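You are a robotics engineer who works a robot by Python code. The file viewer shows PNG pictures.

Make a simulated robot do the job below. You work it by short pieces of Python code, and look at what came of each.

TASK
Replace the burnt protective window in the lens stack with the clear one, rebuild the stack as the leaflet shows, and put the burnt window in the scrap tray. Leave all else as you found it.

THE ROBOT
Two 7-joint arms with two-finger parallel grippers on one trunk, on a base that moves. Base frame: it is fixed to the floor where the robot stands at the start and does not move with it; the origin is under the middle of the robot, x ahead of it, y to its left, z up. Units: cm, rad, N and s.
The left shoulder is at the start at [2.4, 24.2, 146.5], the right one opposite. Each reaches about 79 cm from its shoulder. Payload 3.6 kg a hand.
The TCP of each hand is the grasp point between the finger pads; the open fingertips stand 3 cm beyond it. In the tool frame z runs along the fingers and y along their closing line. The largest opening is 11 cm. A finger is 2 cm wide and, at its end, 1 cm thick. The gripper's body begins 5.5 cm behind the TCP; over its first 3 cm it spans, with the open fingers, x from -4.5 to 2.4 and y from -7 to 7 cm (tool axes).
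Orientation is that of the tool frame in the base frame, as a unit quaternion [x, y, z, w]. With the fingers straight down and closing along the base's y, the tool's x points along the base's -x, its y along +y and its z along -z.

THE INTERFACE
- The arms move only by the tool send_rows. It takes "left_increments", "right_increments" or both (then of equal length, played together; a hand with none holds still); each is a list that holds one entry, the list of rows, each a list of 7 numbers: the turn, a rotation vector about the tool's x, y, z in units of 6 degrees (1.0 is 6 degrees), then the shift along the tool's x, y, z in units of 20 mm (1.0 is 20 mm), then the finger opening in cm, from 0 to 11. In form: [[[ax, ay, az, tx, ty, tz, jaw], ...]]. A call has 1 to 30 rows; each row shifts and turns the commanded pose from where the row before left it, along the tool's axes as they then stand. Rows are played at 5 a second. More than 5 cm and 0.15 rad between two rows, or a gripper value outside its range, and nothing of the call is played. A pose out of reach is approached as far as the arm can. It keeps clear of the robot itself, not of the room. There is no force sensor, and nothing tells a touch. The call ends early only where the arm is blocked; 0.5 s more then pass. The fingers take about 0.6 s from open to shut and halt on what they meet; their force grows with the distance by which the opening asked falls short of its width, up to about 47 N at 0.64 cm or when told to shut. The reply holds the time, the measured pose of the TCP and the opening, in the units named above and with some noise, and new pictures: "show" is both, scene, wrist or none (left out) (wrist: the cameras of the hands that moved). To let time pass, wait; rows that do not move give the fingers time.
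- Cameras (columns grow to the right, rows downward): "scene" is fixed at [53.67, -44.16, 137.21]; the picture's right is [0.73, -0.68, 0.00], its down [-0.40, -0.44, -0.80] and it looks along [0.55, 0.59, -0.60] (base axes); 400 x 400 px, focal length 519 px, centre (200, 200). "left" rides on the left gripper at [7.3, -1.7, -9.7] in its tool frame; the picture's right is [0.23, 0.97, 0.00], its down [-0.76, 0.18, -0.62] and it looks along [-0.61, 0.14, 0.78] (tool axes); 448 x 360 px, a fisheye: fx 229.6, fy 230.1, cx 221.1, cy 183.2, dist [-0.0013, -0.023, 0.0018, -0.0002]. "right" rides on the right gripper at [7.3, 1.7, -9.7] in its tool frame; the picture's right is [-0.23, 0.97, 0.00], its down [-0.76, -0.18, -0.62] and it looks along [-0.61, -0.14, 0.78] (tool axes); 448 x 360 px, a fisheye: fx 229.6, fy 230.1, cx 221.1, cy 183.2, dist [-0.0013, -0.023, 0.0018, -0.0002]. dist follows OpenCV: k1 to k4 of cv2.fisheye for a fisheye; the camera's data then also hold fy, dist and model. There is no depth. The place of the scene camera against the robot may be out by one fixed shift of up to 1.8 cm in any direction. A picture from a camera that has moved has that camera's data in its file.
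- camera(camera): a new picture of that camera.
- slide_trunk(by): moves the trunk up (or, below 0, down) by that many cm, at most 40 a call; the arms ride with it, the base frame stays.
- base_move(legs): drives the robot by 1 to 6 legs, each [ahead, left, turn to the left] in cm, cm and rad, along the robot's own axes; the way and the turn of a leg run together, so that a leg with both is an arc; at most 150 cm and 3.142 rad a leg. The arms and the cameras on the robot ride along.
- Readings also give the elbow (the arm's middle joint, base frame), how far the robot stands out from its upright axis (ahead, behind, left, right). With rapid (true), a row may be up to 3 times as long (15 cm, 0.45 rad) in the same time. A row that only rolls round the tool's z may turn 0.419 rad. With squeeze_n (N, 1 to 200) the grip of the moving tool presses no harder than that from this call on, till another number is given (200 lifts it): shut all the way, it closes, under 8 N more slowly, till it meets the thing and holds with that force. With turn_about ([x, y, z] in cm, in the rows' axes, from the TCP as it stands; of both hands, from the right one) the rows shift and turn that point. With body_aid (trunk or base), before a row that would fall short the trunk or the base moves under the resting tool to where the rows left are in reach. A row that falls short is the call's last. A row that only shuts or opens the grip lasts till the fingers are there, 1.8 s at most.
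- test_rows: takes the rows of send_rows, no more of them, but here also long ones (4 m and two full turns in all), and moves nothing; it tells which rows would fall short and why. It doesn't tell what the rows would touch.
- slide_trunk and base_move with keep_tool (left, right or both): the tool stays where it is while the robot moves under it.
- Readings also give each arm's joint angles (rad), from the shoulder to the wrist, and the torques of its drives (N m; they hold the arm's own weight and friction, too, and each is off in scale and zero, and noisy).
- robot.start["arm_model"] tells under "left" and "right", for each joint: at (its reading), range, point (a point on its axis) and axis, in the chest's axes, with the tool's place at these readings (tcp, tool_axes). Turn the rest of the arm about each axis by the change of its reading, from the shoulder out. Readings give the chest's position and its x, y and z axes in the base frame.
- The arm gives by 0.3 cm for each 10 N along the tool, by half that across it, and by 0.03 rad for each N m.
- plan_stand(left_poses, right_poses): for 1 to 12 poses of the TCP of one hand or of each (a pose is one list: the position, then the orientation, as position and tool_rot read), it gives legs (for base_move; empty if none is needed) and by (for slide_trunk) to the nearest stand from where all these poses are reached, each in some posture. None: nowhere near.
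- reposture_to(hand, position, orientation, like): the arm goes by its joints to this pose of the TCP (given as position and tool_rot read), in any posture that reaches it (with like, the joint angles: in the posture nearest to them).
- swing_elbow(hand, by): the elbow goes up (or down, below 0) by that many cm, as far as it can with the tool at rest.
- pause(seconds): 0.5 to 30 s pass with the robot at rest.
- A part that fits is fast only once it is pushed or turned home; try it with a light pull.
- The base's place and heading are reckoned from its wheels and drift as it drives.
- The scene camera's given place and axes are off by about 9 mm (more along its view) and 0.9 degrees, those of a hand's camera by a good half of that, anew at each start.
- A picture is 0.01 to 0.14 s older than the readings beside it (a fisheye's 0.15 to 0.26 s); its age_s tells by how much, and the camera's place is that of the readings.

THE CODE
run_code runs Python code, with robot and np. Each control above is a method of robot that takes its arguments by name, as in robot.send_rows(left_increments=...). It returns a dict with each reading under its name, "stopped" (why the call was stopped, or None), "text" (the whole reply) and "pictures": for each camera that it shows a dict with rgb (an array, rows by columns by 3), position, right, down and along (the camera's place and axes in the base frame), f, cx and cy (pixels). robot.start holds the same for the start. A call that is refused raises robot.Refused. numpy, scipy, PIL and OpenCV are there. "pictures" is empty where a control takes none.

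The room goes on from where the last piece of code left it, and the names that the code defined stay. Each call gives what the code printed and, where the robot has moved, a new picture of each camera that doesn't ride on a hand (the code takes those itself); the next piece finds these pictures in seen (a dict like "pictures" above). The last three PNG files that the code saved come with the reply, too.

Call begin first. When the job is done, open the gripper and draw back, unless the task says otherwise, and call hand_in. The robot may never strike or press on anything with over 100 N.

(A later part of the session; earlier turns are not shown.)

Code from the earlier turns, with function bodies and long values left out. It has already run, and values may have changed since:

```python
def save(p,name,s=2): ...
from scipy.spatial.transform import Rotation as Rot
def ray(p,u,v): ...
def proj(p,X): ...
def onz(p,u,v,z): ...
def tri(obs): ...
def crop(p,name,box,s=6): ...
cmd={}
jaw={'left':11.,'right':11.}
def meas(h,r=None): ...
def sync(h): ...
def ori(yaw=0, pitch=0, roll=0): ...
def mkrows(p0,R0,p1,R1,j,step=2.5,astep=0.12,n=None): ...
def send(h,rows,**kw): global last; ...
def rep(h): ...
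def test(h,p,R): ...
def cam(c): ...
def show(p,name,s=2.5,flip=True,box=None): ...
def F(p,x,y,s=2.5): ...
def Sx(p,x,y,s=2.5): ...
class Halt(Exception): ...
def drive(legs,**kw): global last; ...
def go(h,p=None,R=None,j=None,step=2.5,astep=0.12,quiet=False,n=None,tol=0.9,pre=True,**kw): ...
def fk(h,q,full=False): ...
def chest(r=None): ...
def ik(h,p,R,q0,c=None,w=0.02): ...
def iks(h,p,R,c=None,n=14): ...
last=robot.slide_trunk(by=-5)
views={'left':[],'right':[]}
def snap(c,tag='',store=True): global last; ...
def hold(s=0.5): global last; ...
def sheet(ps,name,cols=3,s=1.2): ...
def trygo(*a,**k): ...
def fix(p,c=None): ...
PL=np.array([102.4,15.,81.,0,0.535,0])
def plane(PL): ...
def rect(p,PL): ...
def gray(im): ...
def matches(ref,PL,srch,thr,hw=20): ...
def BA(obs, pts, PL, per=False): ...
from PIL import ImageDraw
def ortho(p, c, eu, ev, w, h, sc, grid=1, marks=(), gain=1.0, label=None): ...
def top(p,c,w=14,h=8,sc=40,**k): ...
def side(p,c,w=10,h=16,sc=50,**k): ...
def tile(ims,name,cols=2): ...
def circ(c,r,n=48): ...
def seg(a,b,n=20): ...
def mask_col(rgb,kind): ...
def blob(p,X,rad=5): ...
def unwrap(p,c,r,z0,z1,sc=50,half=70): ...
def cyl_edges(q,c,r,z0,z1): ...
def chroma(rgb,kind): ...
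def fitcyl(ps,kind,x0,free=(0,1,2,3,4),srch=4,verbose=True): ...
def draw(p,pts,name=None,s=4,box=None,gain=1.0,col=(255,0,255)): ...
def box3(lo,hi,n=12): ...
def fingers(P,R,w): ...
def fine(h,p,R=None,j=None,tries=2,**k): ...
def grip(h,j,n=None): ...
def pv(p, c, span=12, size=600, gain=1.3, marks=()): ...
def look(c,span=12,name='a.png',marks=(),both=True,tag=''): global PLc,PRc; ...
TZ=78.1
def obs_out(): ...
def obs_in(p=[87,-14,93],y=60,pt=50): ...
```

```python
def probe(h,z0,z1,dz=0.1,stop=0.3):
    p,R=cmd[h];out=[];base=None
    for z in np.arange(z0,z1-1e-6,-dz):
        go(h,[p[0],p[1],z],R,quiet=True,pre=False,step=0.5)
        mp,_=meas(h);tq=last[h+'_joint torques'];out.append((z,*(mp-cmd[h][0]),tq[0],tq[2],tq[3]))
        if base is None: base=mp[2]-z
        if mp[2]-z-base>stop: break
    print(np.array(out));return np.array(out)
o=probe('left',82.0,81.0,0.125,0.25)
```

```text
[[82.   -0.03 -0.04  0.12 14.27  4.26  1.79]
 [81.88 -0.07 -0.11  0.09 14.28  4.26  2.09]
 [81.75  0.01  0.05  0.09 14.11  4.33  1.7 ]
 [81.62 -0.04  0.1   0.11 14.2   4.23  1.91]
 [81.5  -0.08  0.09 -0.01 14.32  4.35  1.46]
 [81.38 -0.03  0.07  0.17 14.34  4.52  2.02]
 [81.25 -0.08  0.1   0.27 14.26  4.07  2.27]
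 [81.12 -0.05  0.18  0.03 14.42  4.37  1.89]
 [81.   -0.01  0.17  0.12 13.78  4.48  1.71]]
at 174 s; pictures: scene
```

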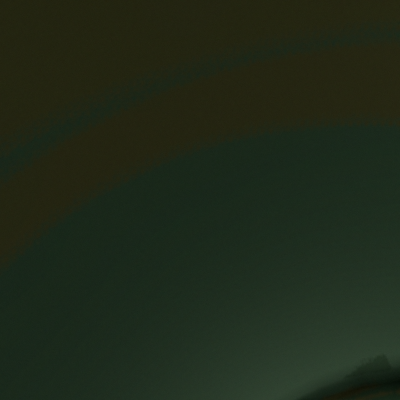

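```python
a=PLc
o=probe('left',80.9,80.8,0.1,0.25)
ims=look([99,-18,79],10,name='b.png',marks=[circ([99,-18,TZ],1.9)])
tile([draw(a,[],s=6,box=(160,90,290,200)),draw(PLc,[],s=6,box=(160,90,290,200))],'a.png')
```

```text
[[80.9   0.04  0.08  0.13 13.45  3.81  1.58]
 [80.8   0.04  0.08  0.23 12.1   3.55  1.72]]
at 175 s; pictures: scene, b.png, a.png
```

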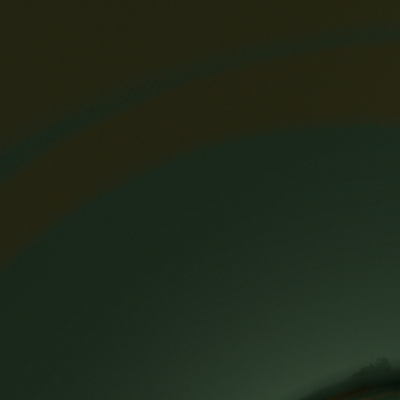

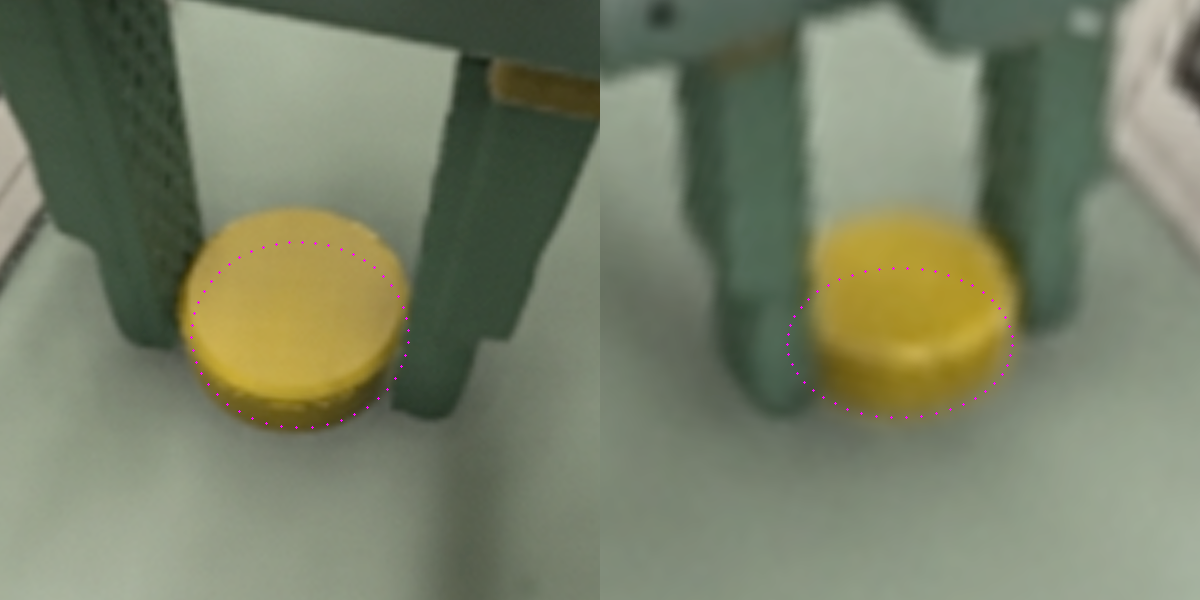

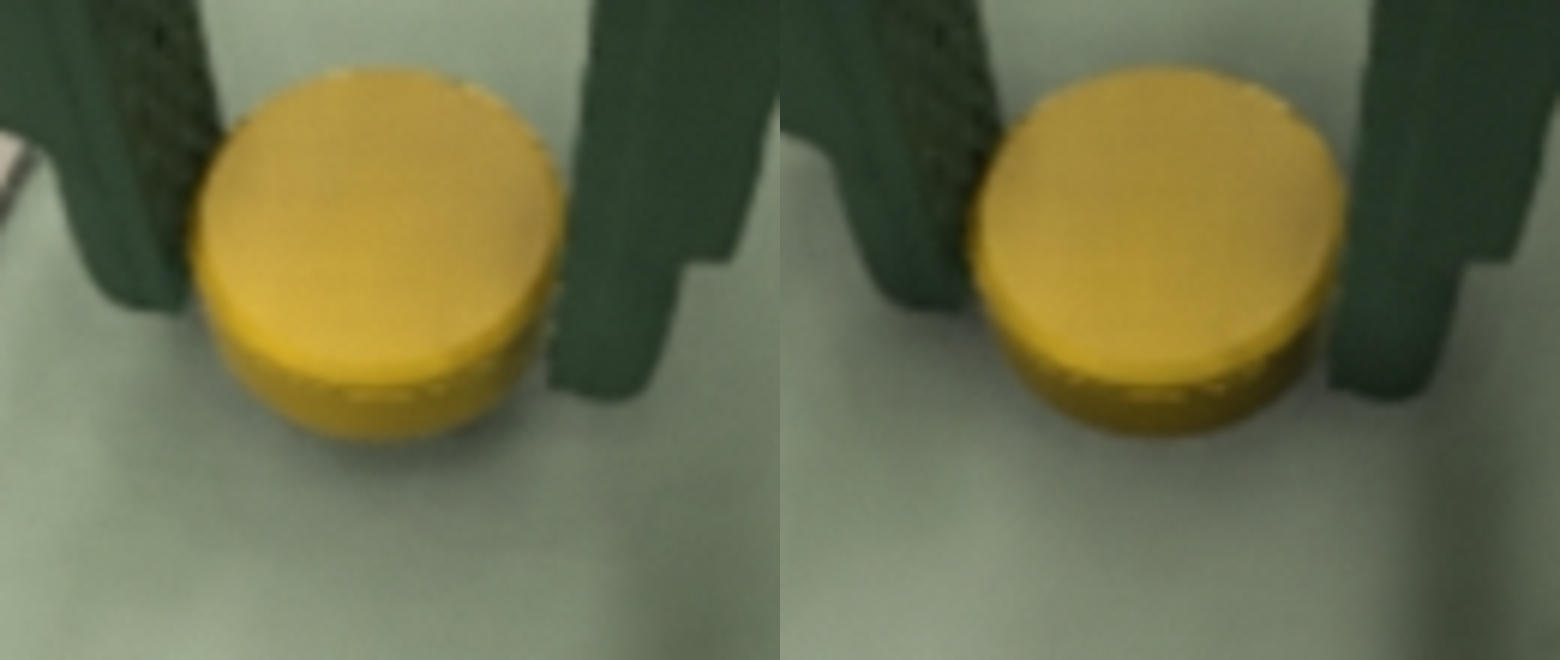

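```python
TZ=78.0
go('left',[99,-18,80.95],quiet=True);grip('left',5.4)
park={'cap':([99,-18,81.08],-90)}
go('left',[99,-18,86],quiet=True);hold();p=snap('left','cap parked')
fitcyl([p],'yellow',[99,-18,1.85,78.1,79.5],free=(0,1,2))
go('left',[99,-18,101],quiet=True)
NR=np.array([94.95,-4.6]);NL=np.array([95.01,5.03])
go('left',[*NR,101],ori(-90),j=3.8)
obs_in()
go('left',[*NR,99],ori(-180),astep=0.15,quiet=True)
fine('left',[*NR,96.5])
fine('left',[*NR,94.3],step=1)
look([*NR,92],10,marks=[circ([*NR,92.5],1.3)])
```

```text
left t 176.6 pos [ 99.02 -17.87  80.99] err [0.02 0.13 0.04] aerr(deg) [-0.08 -0.08  0.16] grip 5.45 q [ 1.    0.04 -1.58  0.84  1.48 -1.35 -0.28]
yellow [ 98.92 -17.85   1.83  78.1   79.5 ] n 45 med 0.22
left t 181.3 pos [ 94.74  -4.61 101.03] err [-0.21 -0.01  0.03] aerr(deg) [ 0.08 -0.08  0.16] grip 3.94 q [ 1.31  0.7  -1.54  1.83  1.84 -1.77  0.13]
left t 189.6 pos [95.   -4.62 96.52] err [ 0.05 -0.02  0.02] aerr(deg) [-0.34 -0.34 -0.34] grip 3.77 q [ 1.12  0.67 -1.42  1.76  1.7  -1.77 -1.51]
left t 191.7 pos [94.87 -4.6  94.31] err [-0.08  0.    0.01] aerr(deg) [-0.23 -0.11  0.23] grip 3.77 q [ 1.08  0.65 -1.43  1.71  1.64 -1.72 -1.55]
at 192 s; pictures: scene, a.png
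```

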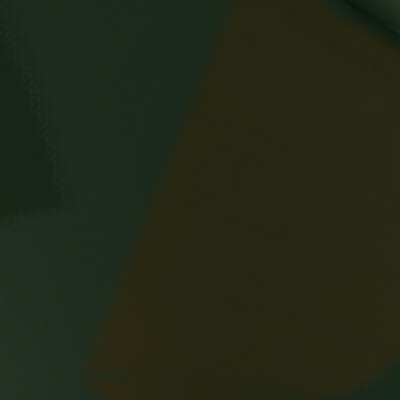

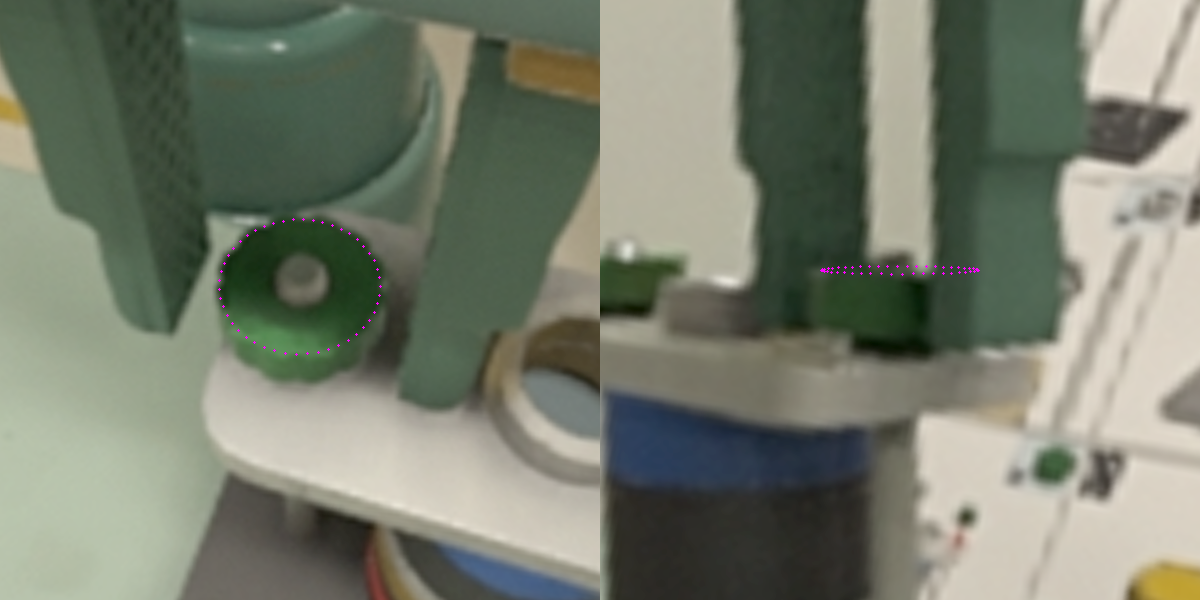

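```python
def tq(h='left'): return np.array(last[h+'_joint torques'])
print(tq())
grip('left',0,25);print(tq())
ims=[]
hold();p=snap('left');ims.append(draw(p,[],s=5,box=(180,100,280,180),gain=1.5))
for y in (-173,-165,-150,-135,-120):
    go('left',[*NR,94.3],ori(y),pre=False);print(tq())
    hold();p=snap('left');ims.append(draw(p,[],s=5,box=(180,100,280,180),gain=1.5))
tile(ims,'b.png',3)
look([*NR,92],10,marks=[circ([*NR,92.5],1.3)])
```

```text
[12.9   2.15  6.27  2.14 -0.04 -0.01 -0.04]
left t 193.4 pos [94.91 -4.62 94.31] err [-0.04 -0.02  0.01] aerr(deg) [-0.11 -0.23  0.23] grip 2.69 q [ 1.08  0.65 -1.43  1.71  1.64 -1.72 -1.55]
[13.12  3.07  6.16  2.07 -0.1  -0.32 -0.12]
left t 194.6 pos [94.89 -4.6  94.32] err [-0.06  0.    0.02] aerr(deg) [-0.21 -0.36 -0.  ] grip 2.69 q [ 1.08  0.65 -1.43  1.71  1.64 -1.72 -1.43]
[14.1   2.46  6.31  2.09 -0.14 -0.18  0.05]
left t 196.1 pos [94.88 -4.59 94.33] err [-0.07  0.01  0.03] aerr(deg) [-0.07 -0.36 -0.07] grip 2.64 q [ 1.08  0.65 -1.44  1.71  1.64 -1.72 -1.29]
[13.67  0.84  6.58  2.29  0.19  0.23  0.17]
left t 197.6 pos [94.9  -4.56 94.35] err [-0.05  0.04  0.05] aerr(deg) [ 0.03 -0.11 -0.09] grip 2.68 q [ 1.09  0.65 -1.44  1.71  1.64 -1.72 -1.03]
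[14.09  1.31  7.11  1.88 -0.02  0.29  0.16]
left t 199.1 pos [94.93 -4.46 94.22] err [-0.02  0.14 -0.08] aerr(deg) [ 0.03 -0.36  0.03] grip 2.63 q [ 1.09  0.65 -1.45  1.71  1.64 -1.71 -0.76]
[13.67  0.36  6.76  2.38  0.26  0.46  0.18]
left t 200.5 pos [94.88 -4.47 94.22] err [-0.07  0.13 -0.08] aerr(deg) [-0.03 -0.41 -0.16] grip 2.66 q [ 1.1   0.65 -1.46  1.71  1.64 -1.71 -0.5 ]
[12.51  1.71  6.57  1.96 -0.18  0.32  0.14]
at 201 s; pictures: scene, b.png, a.png
```

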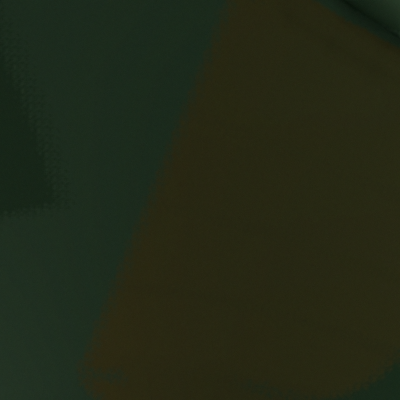

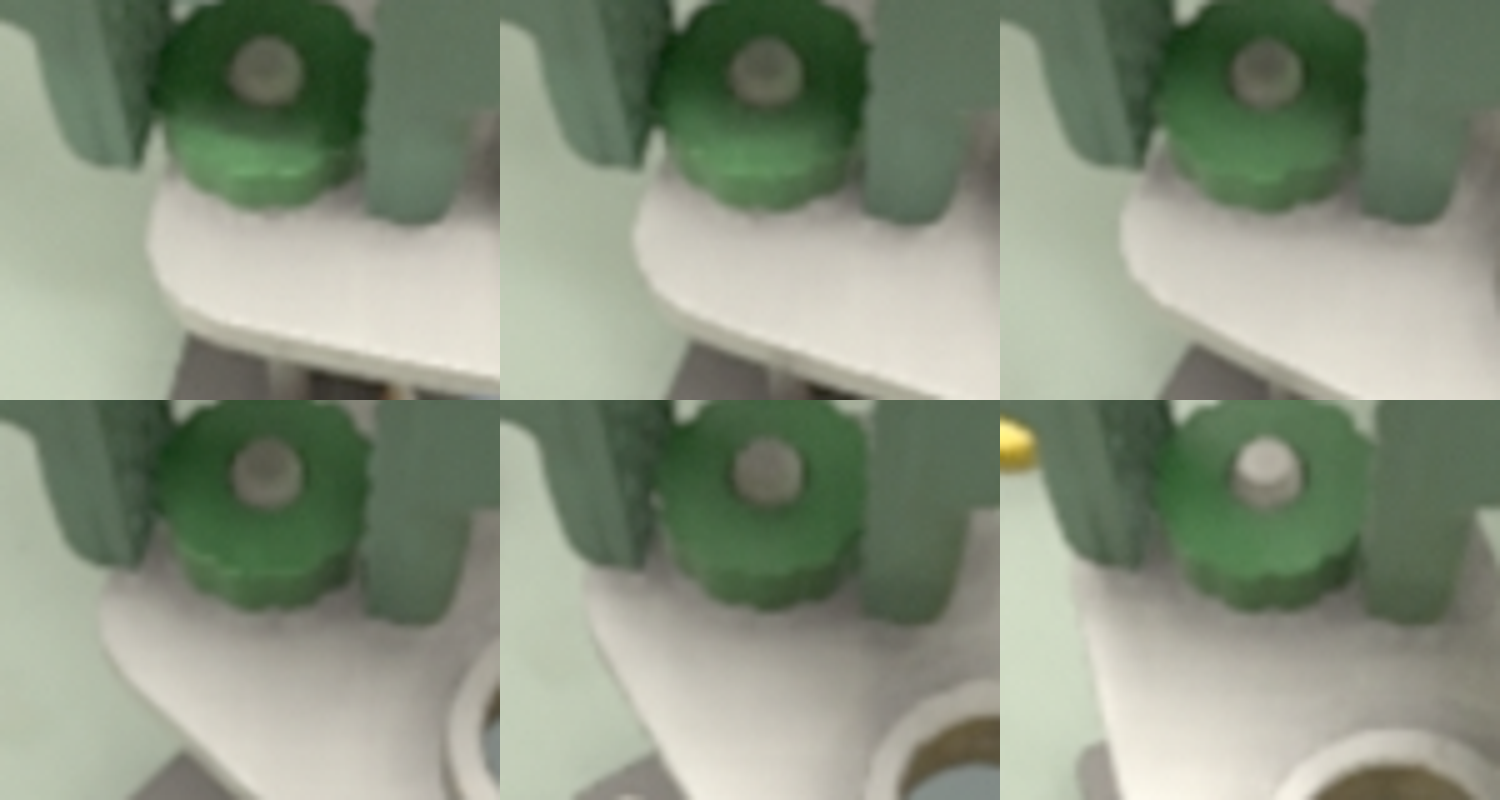

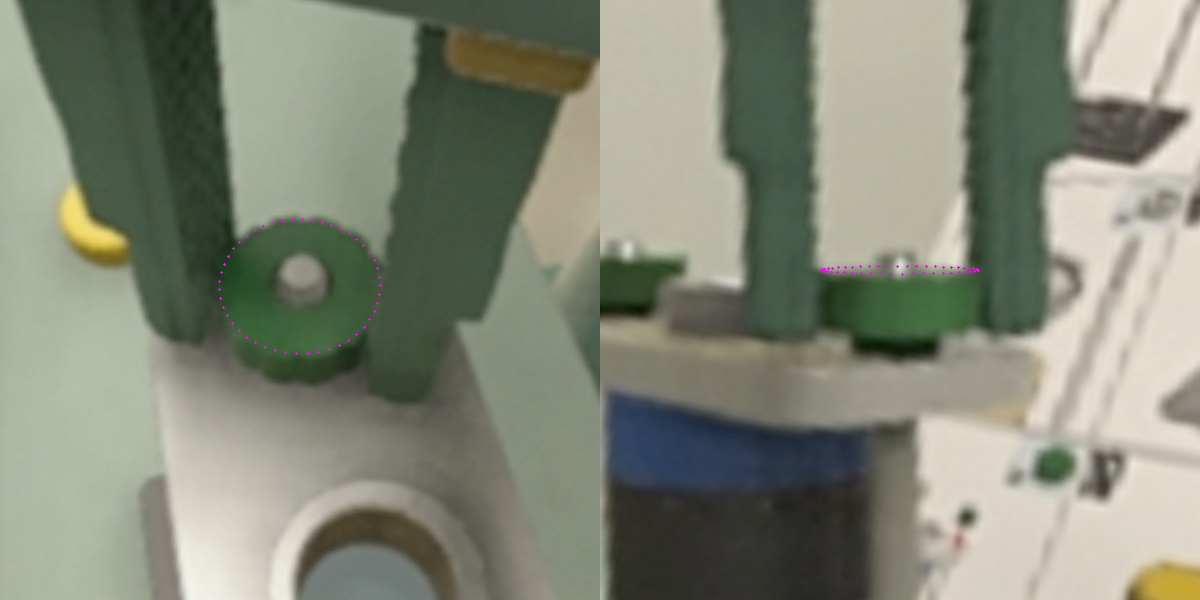

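```python
ps=views['left'][-7:-1]
tile([top(p,[*NR,92.5],w=4.4,h=4.4,sc=90,grid=0,gain=1.8) for p in ps],'a.png',3)
tile([top(p,[*NL,92.5],w=4.4,h=4.4,sc=90,grid=0,gain=1.2) for p in [views['left'][0],views['left'][6]]]+[top(p,[*NR,92.5],w=4.4,h=4.4,sc=90,grid=0,gain=1.2) for p in [views['left'][4]]],'b.png',3)
```

```text
at 201 s; pictures: a.png, b.png
```

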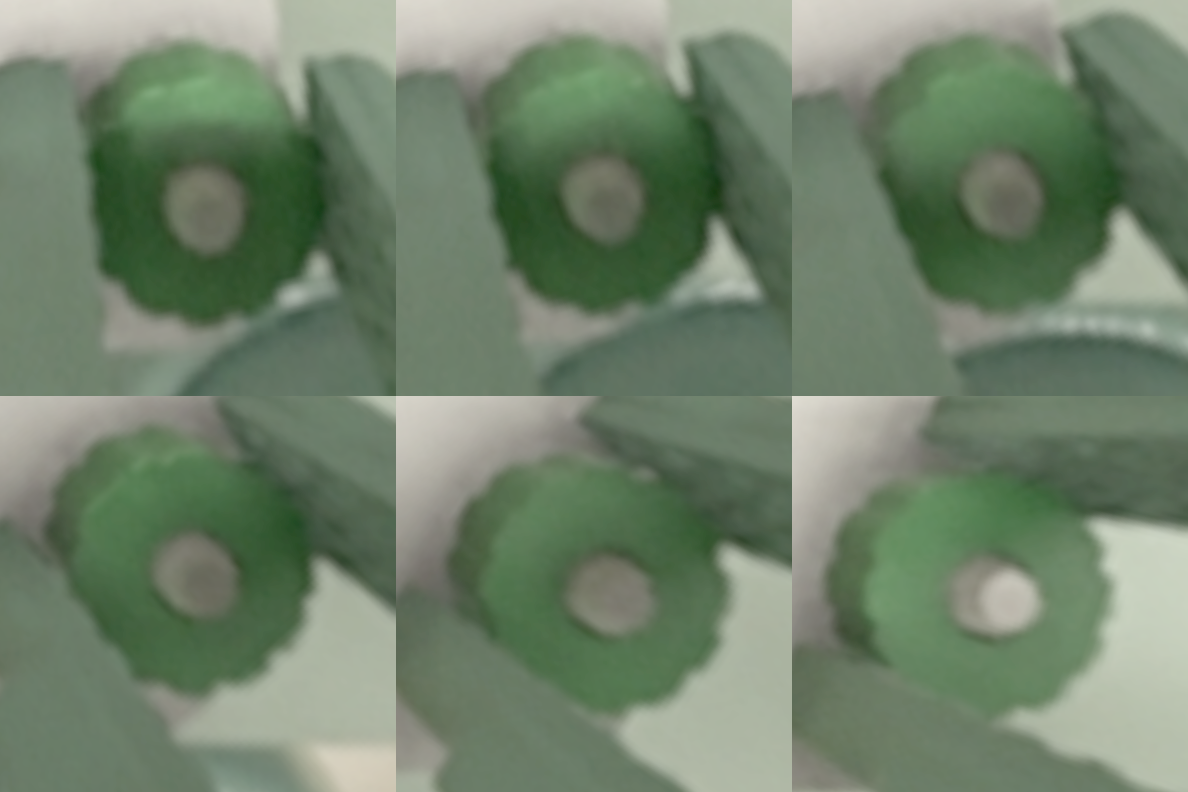

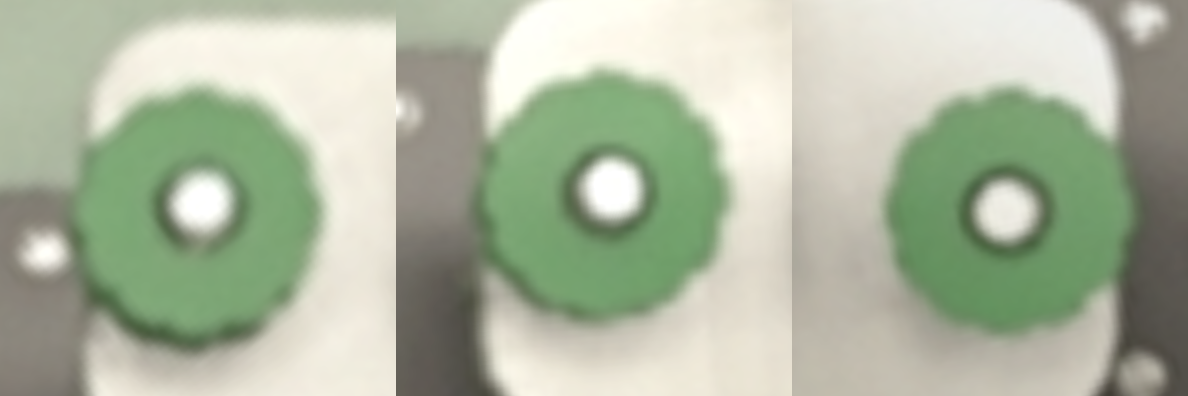

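```python
grip('left',3.8);print(tq())
go('left',[94.95,-4.55,94.3],ori(-180),astep=0.15);print(tq())
grip('left',0,45);print(tq())
for z in (94.4,94.5,94.6,94.7):
    go('left',[94.95,-4.55,z],pre=False);print(tq())
look([*NR,92],10,marks=[circ([*NR,92.5],1.3)])
```

```text
left t 202.1 pos [94.91 -4.53 94.27] err [-0.04  0.07 -0.03] aerr(deg) [-0.03 -0.41  0.  ] grip 3.8 q [ 1.1   0.65 -1.46  1.71  1.64 -1.71 -0.5 ]
[12.94  0.84  6.3   1.66 -0.06  0.05 -0.07]
left t 203.9 pos [94.95 -4.52 94.22] err [ 0.    0.03 -0.08] aerr(deg) [ 0.   -0.34  0.11] grip 3.8 q [ 1.08  0.65 -1.43  1.71  1.64 -1.73 -1.55]
[12.37  2.18  6.73  2.22 -0.04  0.11 -0.05]
left t 204.6 pos [94.96 -4.57 94.26] err [ 0.01 -0.02 -0.04] aerr(deg) [-0.11 -0.23  0.11] grip 2.69 q [ 1.08  0.65 -1.43  1.71  1.64 -1.73 -1.55]
[13.54  3.13  6.7   1.85 -0.37 -0.2  -0.04]
left t 204.9 pos [94.96 -4.57 94.26] err [ 0.01 -0.02 -0.14] aerr(deg) [-0.11 -0.23  0.11] grip 2.69 q [ 1.08  0.65 -1.43  1.71  1.64 -1.73 -1.55]
[13.11  3.39  6.62  1.87 -0.22 -0.43  0.03]
left t 205.2 pos [94.96 -4.57 94.26] err [ 0.01 -0.02 -0.24] aerr(deg) [-0.11 -0.23  0.11] grip 2.69 q [ 1.08  0.65 -1.43  1.71  1.64 -1.73 -1.55]
[14.69  3.65  6.9   2.53 -0.02 -0.58 -0.02]
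left t 205.5 pos [94.96 -4.57 94.26] err [ 0.01 -0.02 -0.34] aerr(deg) [-0.11 -0.23  0.11] grip 2.69 q [ 1.08  0.65 -1.43  1.71  1.64 -1.73 -1.55]
[15.25  3.67  7.21  2.86  0.   -0.66  0.05]
left t 205.8 pos [94.96 -4.57 94.27] err [ 0.01 -0.02 -0.43] aerr(deg) [-0.11 -0.23  0.11] grip 2.69 q [ 1.08  0.65 -1.43  1.71  1.64 -1.73 -1.55]
[16.08  3.89  7.63  3.15  0.06 -0.7   0.03]
at 206 s; pictures: scene, a.png
```

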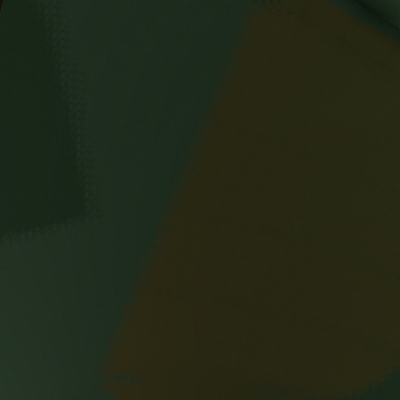

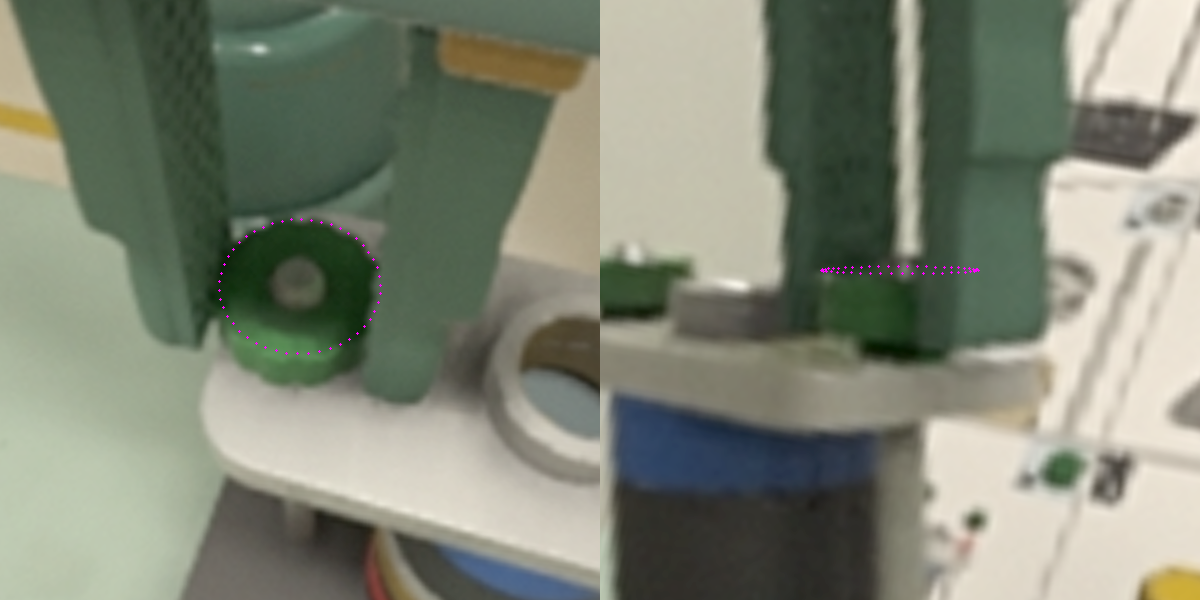

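```python
go('left',[94.95,-4.55,94.33],pre=False);grip('left',0,200)
ps=[]
for y in (-177,-174,-171,-168,-165,-150,-135):
    go('left',None,ori(y),pre=False);print(tq())
    if y in(-171,-165,-150,-135): hold();ps.append(snap('left'))
tile([top(p,[*NR,92.5],w=4.4,h=4.4,sc=90,grid=0,gain=1.8) for p in ps],'a.png',4)
```

```text
left t 206.8 pos [94.96 -4.57 94.26] err [ 0.01 -0.02 -0.07] aerr(deg) [-0.11 -0.34  0.11] grip 2.69 q [ 1.08  0.65 -1.43  1.71  1.64 -1.72 -1.55]
left t 207.3 pos [94.96 -4.57 94.26] err [ 0.01 -0.02 -0.07] aerr(deg) [-0.11 -0.23  0.11] grip 2.69 q [ 1.08  0.65 -1.43  1.71  1.64 -1.73 -1.55]
left t 207.8 pos [94.91 -4.56 94.26] err [-0.04 -0.01 -0.07] aerr(deg) [-0.11 -0.23 -0.48] grip 2.69 q [ 1.08  0.65 -1.43  1.71  1.64 -1.72 -1.5 ]
[14.06  3.41  6.55  1.49 -0.32 -0.24  0.14]
left t 208.3 pos [94.9  -4.56 94.26] err [-0.05 -0.01 -0.07] aerr(deg) [-0.11 -0.12 -0.04] grip 2.64 q [ 1.08  0.65 -1.43  1.71  1.64 -1.72 -1.45]
[14.64  2.8   6.77  1.08 -0.51 -0.32  0.14]
left t 208.7 pos [94.96 -4.58 94.28] err [ 0.01 -0.03 -0.05] aerr(deg) [-0.35  0.09 -0.05] grip 2.63 q [ 1.08  0.65 -1.43  1.71  1.65 -1.72 -1.4 ]
[14.08  2.97  6.62  1.03 -0.4  -0.3   0.04]
left t 209.6 pos [94.92 -4.59 94.29] err [-0.03 -0.04 -0.04] aerr(deg) [-0.09 -0.24 -0.18] grip 2.59 q [ 1.08  0.65 -1.44  1.71  1.64 -1.72 -1.34]
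[14.11  2.54  6.7   1.38 -0.21 -0.36  0.05]
left t 210.1 pos [94.97 -4.58 94.29] err [ 0.02 -0.03 -0.04] aerr(deg) [ 0.04 -0.34 -0.41] grip 2.61 q [ 1.08  0.65 -1.44  1.71  1.64 -1.72 -1.29]
[11.82  3.52  6.07  1.23 -0.14 -0.11  0.33]
left t 212.0 pos [94.92 -4.53 94.3 ] err [-0.03  0.02 -0.03] aerr(deg) [-0.19 -0.17 -0.57] grip 2.6 q [ 1.09  0.65 -1.44  1.71  1.64 -1.72 -1.03]
[14.3   3.24  7.54  0.61 -0.68 -0.06  0.23]
left t 213.5 pos [94.91 -4.5  94.31] err [-0.04  0.05 -0.02] aerr(deg) [-0.34 -0.39 -0.33] grip 2.6 q [ 1.09  0.65 -1.45  1.71  1.64 -1.71 -0.78]
[14.35  3.5   7.4   1.27 -0.77 -0.14  0.15]
at 214 s; pictures: scene, a.png
```

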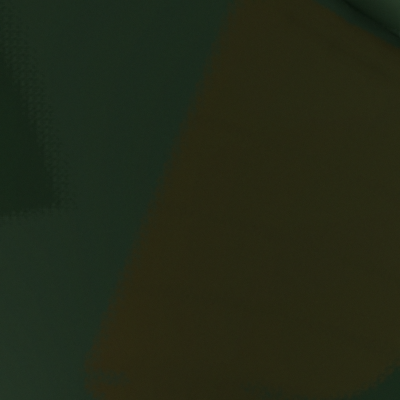

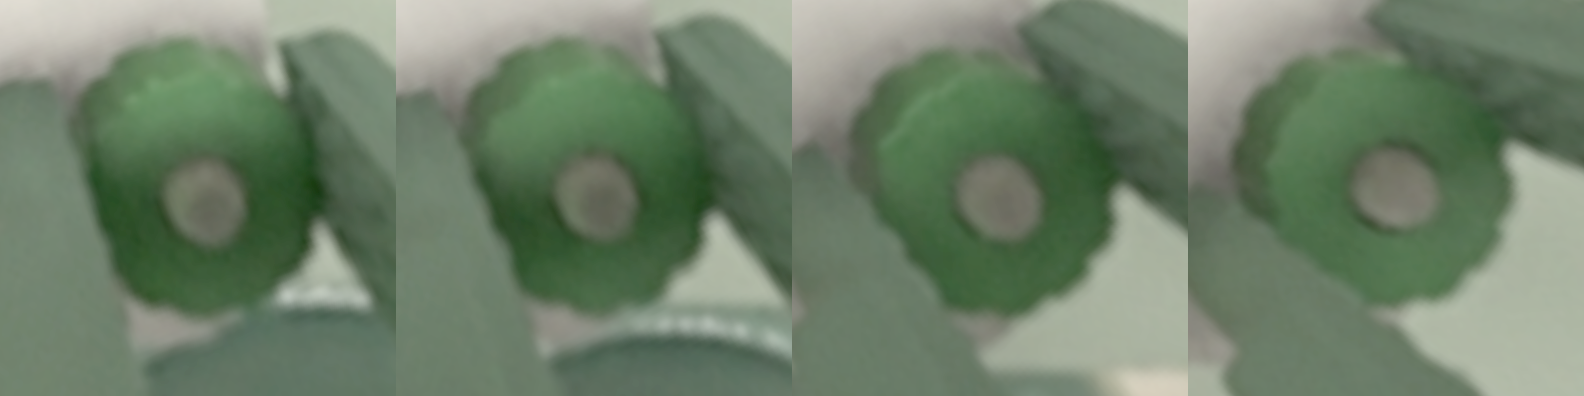

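```python
grip('left',3.8)
go('left',[*NR,103],quiet=True)
go('left',[96,12,103],ori(-10,10),j=11,astep=0.15)
go('left',[101,14,92],ori(-10,22))
hold();p9=snap('left')
o,u,v=plane(PL)
tile([ortho(p9,o+5.5*u+4.5*v,u,v,12,10,90,grid=0)],'a.png',1)
show(p9,'b.png')
```

```text
left t 215.4 pos [94.99 -4.56 94.56] err [ 0.04 -0.01  0.23] aerr(deg) [-0.11 -0.04  0.03] grip 3.81 q [ 1.1   0.65 -1.45  1.71  1.65 -1.71 -0.77]
left t 220.2 pos [ 95.91  12.04 102.83] err [-0.09  0.04 -0.17] aerr(deg) [-0.1  -0.25  0.32] grip 10.98 q [ 1.23  1.16 -1.41  1.91  1.69 -1.52  1.05]
left t 221.7 pos [100.85  14.08  92.08] err [-0.15  0.08  0.08] aerr(deg) [-0.17 -0.09  0.04] grip 10.98 q [ 0.97  1.05 -1.4   1.61  1.28 -0.99  0.8 ]
at 222 s; pictures: scene, a.png, b.png
```

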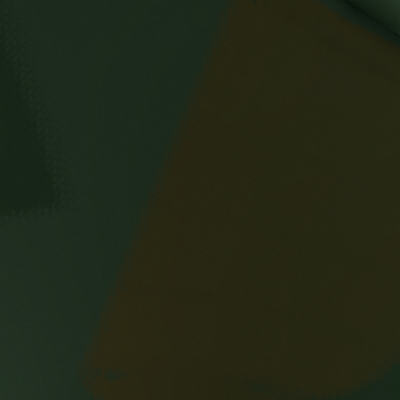

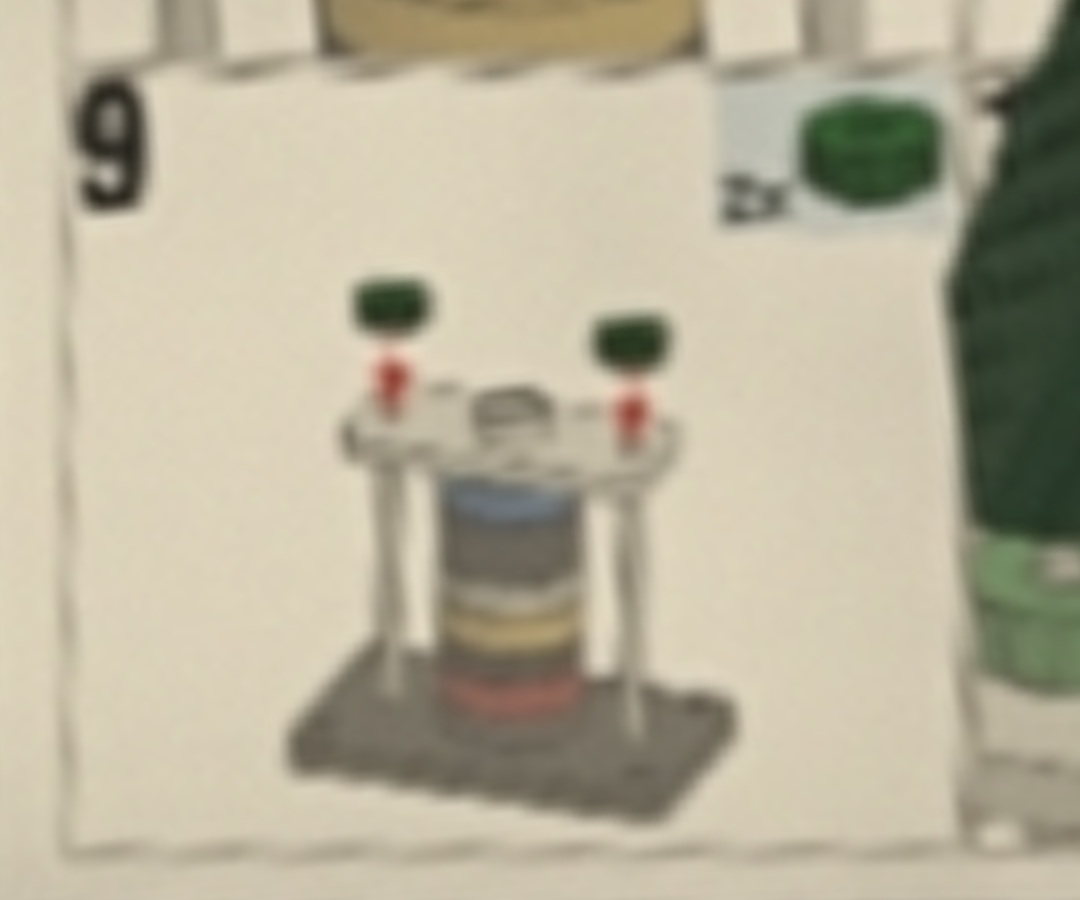

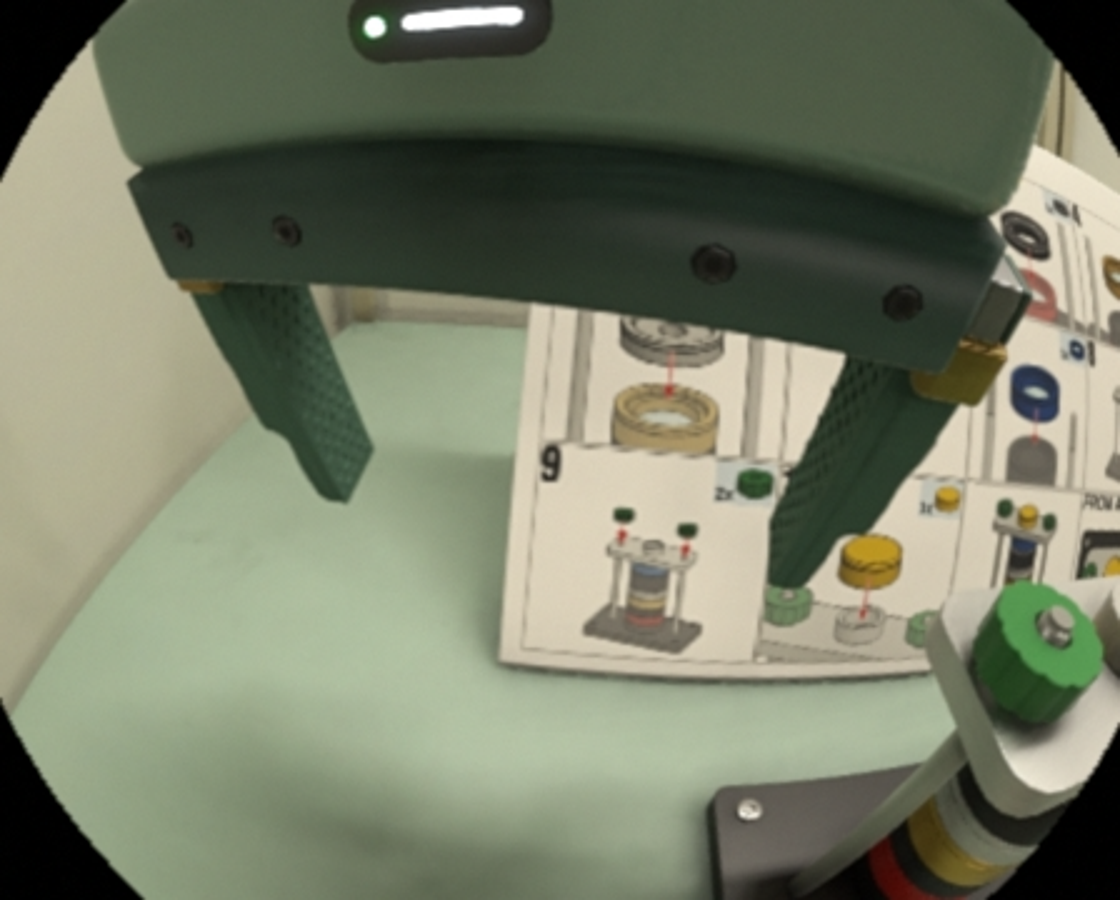

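```python
go('left',[97,13,103],ori(-10,5),quiet=True)
go('left',[*NR,102],ori(-90),j=3.8,astep=0.15,quiet=True)
fine('left',[*NR,96.5]);fine('left',[*NR,94.25],step=1)
ims=look([*NR,92],8,marks=[circ([*NR,92.5],1.3)])
print(tq())
grip('left',0,200);t0=tq();print(t0)
for z in np.arange(94.35,95.06,0.1):
    go('left',[*NR,z],pre=False,quiet=True,tol=1.3);print(round(z,2),meas('left')[0],last['left_grip_width'],tq()-t0)
    if meas('left')[0][2]>94.55: break
ims+=look([*NR,92],8,marks=[circ([*NR,92.5],1.3)])
tile(ims,'a.png',2)
```

```text
left t 228.0 pos [95.13 -4.49 96.47] err [ 0.18  0.11 -0.03] aerr(deg) [-0.08  0.24 -0.16] grip 3.82 q [ 1.17  0.67 -1.48  1.74  1.72 -1.74  0.05]
left t 229.8 pos [94.94 -4.53 94.21] err [-0.01  0.07 -0.04] aerr(deg) [-0.    0.16 -0.16] grip 3.82 q [ 1.12  0.65 -1.49  1.71  1.66 -1.69  0.02]
[12.98  1.49  6.44  2.12  0.   -0.01 -0.04]
left t 231.5 pos [94.94 -4.5  94.23] err [-0.01  0.1  -0.02] aerr(deg) [-0.16 -0.16  0.24] grip 2.66 q [ 1.12  0.65 -1.49  1.71  1.65 -1.69  0.03]
[14.03  2.15  7.01  1.69 -0.29 -0.04 -0.13]
94.35 [94.94 -4.5  94.23] 2.66 [ 1.74 -0.08  0.72  0.78 -0.01 -0.08  0.13]
94.45 [94.94 -4.5  94.23] 2.66 [ 2.59  0.03  1.36  0.85 -0.01 -0.1   0.12]
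94.55 [94.94 -4.49 94.23] 2.66 [ 3.89  0.22  2.2   0.89 -0.05 -0.18  0.11]
94.65 [94.94 -4.49 94.23] 2.66 [ 5.3   0.34  3.45  1.43 -0.11 -0.25  0.11]
94.75 [94.94 -4.49 94.23] 2.66 [ 6.36  0.15  3.72  1.76 -0.13 -0.29  0.11]
94.85 [94.94 -4.49 94.23] 2.66 [ 5.4  -0.25  4.    0.93 -0.25 -0.31  0.07]
94.95 [94.95 -4.49 94.23] 2.66 [ 7.69  0.47  5.18  1.79 -0.21 -0.38  0.07]
95.05 [94.94 -4.49 94.23] 2.66 [ 7.03 -0.19  4.92  1.58 -0.29 -0.46  0.04]
at 235 s; pictures: scene, a.png
```

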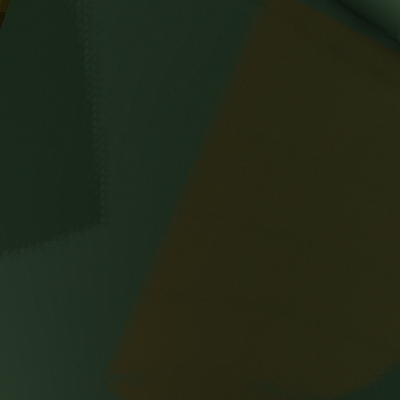

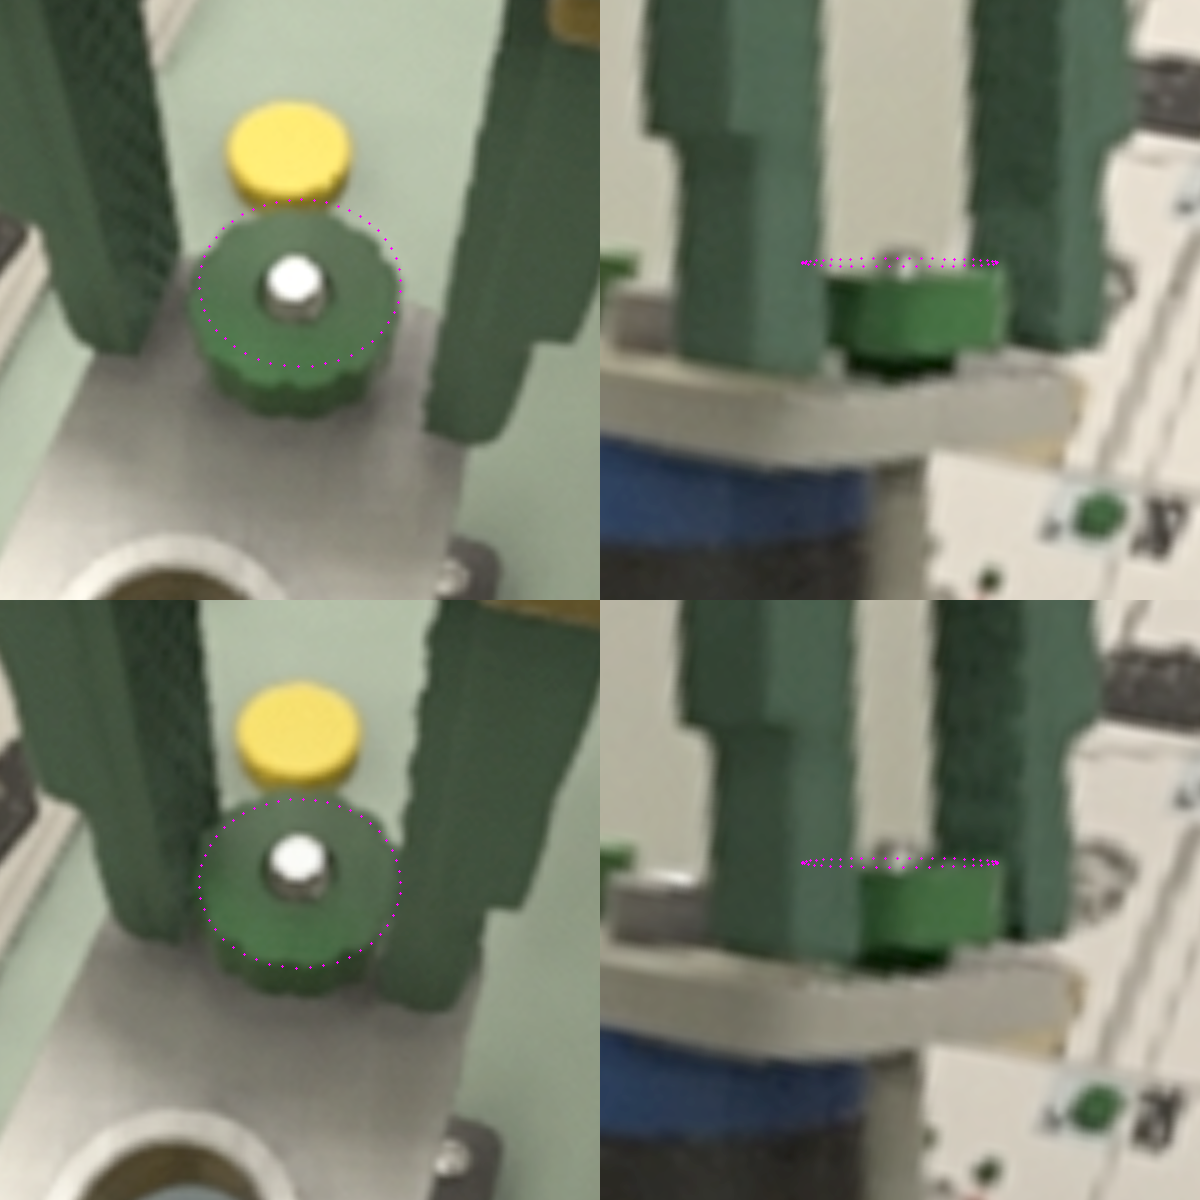

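```python
go('left',[*NR,94.25],pre=False,tol=1.3);print(tq())
grip('left',3.8);hold(1);rep('left');print(tq())
fine('left',[*NR,94.25])
grip('left',0,8);hold(1);t0=tq();print(t0)
for z in np.arange(94.35,94.96,0.1):
    go('left',[*NR,z],pre=False,quiet=True,tol=1.3);print(round(z,2),meas('left')[0],last['left_grip_width'],tq()-t0)
    if meas('left')[0][2]>94.55: break
go('left',[*NR,94.25],pre=False,tol=1.3);grip('left',3.8)
```

```text
left t 235.7 pos [94.85 -4.5  94.22] err [-0.1   0.1  -0.03] aerr(deg) [-0.16 -0.16  0.32] grip 2.66 q [ 1.12  0.65 -1.48  1.71  1.65 -1.69  0.03]
[15.04  1.63  7.82  1.61 -0.96  0.08 -0.05]
left t 236.7 pos [94.87 -4.51 94.21] err [-0.08  0.09 -0.04] aerr(deg) [-0.16 -0.16  0.32] grip 3.76 q [ 1.12  0.65 -1.48  1.71  1.65 -1.69  0.03]
left t 237.7 pos [94.84 -4.5  94.2 ] err [-0.11  0.1  -0.05] aerr(deg) [-0.08 -0.08  0.32] grip 3.76 q [ 1.12  0.65 -1.48  1.71  1.65 -1.69  0.03]
[13.21  1.44  6.29  1.59  0.   -0.02 -0.04]
left t 238.4 pos [94.97 -4.63 94.18] err [ 0.02 -0.03 -0.07] aerr(deg) [-0.16 -0.   -0.  ] grip 3.76 q [ 1.12  0.65 -1.48  1.71  1.65 -1.69  0.02]
left t 239.8 pos [94.79 -4.71 94.19] err [-0.16 -0.11 -0.06] aerr(deg) [-0.08 -0.08 -0.16] grip 2.74 q [ 1.12  0.65 -1.49  1.71  1.66 -1.69  0.02]
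[14.31  2.6   7.19  0.73 -0.86 -0.26 -0.01]
94.35 [94.79 -4.71 94.19] 2.74 [ 1.54  0.35  0.39  1.07  0.31 -0.21  0.01]
94.45 [94.79 -4.7  94.24] 2.76 [ 1.49  0.43  0.9   1.16  0.3  -0.16 -0.02]
94.55 [94.97 -4.59 94.34] 2.76 [ 1.87  0.59  0.9   1.2   0.33 -0.15 -0.02]
94.65 [94.89 -4.56 94.6 ] 2.77 [ 2.44 -0.99  1.36  0.62  0.19 -0.04 -0.01]
left t 242.9 pos [94.89 -4.56 94.6 ] err [-0.06  0.04  0.35] aerr(deg) [ 0.    0.   -0.16] grip 2.75 q [ 1.13  0.65 -1.49  1.71  1.66 -1.7   0.02]
left t 243.7 pos [95.11 -4.66 94.21] err [ 0.16 -0.06 -0.04] aerr(deg) [ 0.    0.   -0.16] grip 3.75 q [ 1.12  0.65 -1.48  1.7   1.66 -1.69  0.02]
at 244 s; pictures: scene
```

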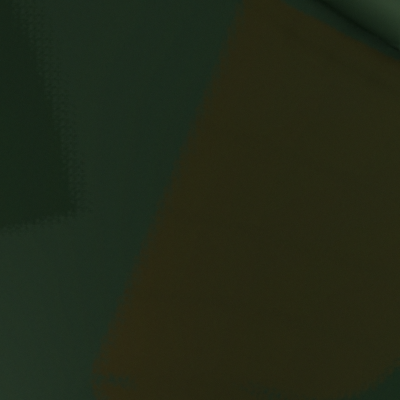

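```python
def lobes(p,c,z=92.45):
    im=top(p,[*c,z],w=3.6,h=3.6,sc=130,grid=0,gain=1.5);d=ImageDraw.Draw(im)
    for k in range(12):
        a=k*np.pi/6;d.line([234+150*np.sin(a),234+150*np.cos(a),234+225*np.sin(a),234+225*np.cos(a)],fill=(255,0,255))
    return im
tile([lobes(p,NR) for p in ps],'a.png',2)
```

```text
at 244 s; pictures: a.png
```

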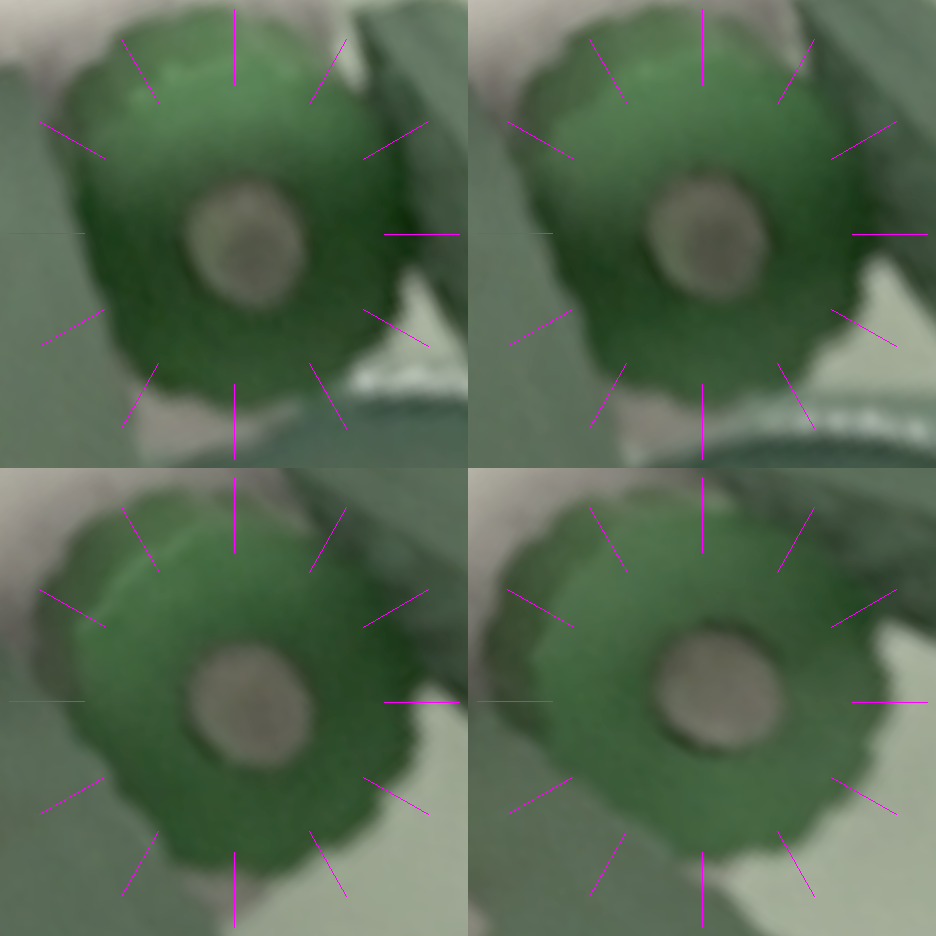

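```python
def nutz(p,c,z0,name=None):
    return fitcyl([p],'green',[*c,1.33,z0-1.0,z0],free=(3,4),verbose=False)
def sidev(p,c,z=92.5,w=6,h=6,sc=80): return side(p,[*c,z],w=w,h=h,sc=sc,gain=1.5,grid=0.5)
go('left',[*NR,94.25],ori(-225),astep=0.15,pre=False);fine('left',[*NR,94.25])
hold();p0=snap('right')
grip('left',0,200);t0=tq();print(t0)
for y in (-180,-135,-90,-45,0,45):
    go('left',None,ori(y),astep=0.14,pre=False,quiet=True);print(y,meas('left')[0],last['left_grip_width'],tq())
grip('left',3.8)
go('left',None,ori(-135),astep=0.15,pre=False)
hold();p1=snap('right');pl=snap('left')
tile([sidev(p0,NR),sidev(p1,NR),pv(pl,[*NR,92.5],6,480)],'a.png',3)
```

```text
left t 247.3 pos [95.03 -4.6  94.28] err [0.08 0.   0.03] aerr(deg) [ 0.26  0.02 -0.39] grip 3.75 q [ 1.08  0.64 -1.42  1.71  1.65 -1.75 -2.34]
left t 248.8 pos [94.93 -4.59 94.31] err [-0.02  0.01  0.06] aerr(deg) [-0.18 -0.42  0.23] grip 3.75 q [ 1.07  0.65 -1.42  1.71  1.64 -1.74 -2.33]
left t 250.0 pos [94.94 -4.7  94.3 ] err [-0.01 -0.1   0.05] aerr(deg) [-0.18 -0.42  0.23] grip 2.61 q [ 1.07  0.65 -1.42  1.71  1.64 -1.74 -2.33]
[13.13  1.35  6.64  2.05  0.03  0.13 -0.06]
-180 [94.9  -4.61 94.26] 2.61 [12.31  0.44  5.67  2.7   0.48  0.46  0.12]
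-135 [94.9  -4.49 94.38] 2.6 [13.33 -1.03  6.28  2.33  0.28  0.76  0.12]
-90 [94.83 -4.46 94.33] 2.6 [12.92 -0.68  6.22  2.33  0.27  0.62  0.11]
-45 [94.86 -4.5  94.35] 2.6 [14.02 -0.49  7.41  1.73 -0.27  0.75  0.02]
0 [94.85 -4.61 94.29] 2.6 [13.75 -0.07  7.21  1.64 -0.33  0.8   0.03]
45 [94.82 -4.64 94.3 ] 2.6 [13.41  1.23  6.33  0.86 -0.69  0.31  0.01]
left t 259.8 pos [94.99 -4.61 94.25] err [ 0.04 -0.01  0.  ] aerr(deg) [-0.32 -0.13  0.54] grip 3.79 q [ 1.17  0.65 -1.55  1.71  1.66 -1.63  2.38]
left t 264.4 pos [95.06 -4.76 94.35] err [ 0.11 -0.16  0.1 ] aerr(deg) [-0.3   0.12  0.43] grip 3.79 q [ 1.1   0.64 -1.46  1.7   1.66 -1.71 -0.76]
at 265 s; pictures: scene, a.png
```

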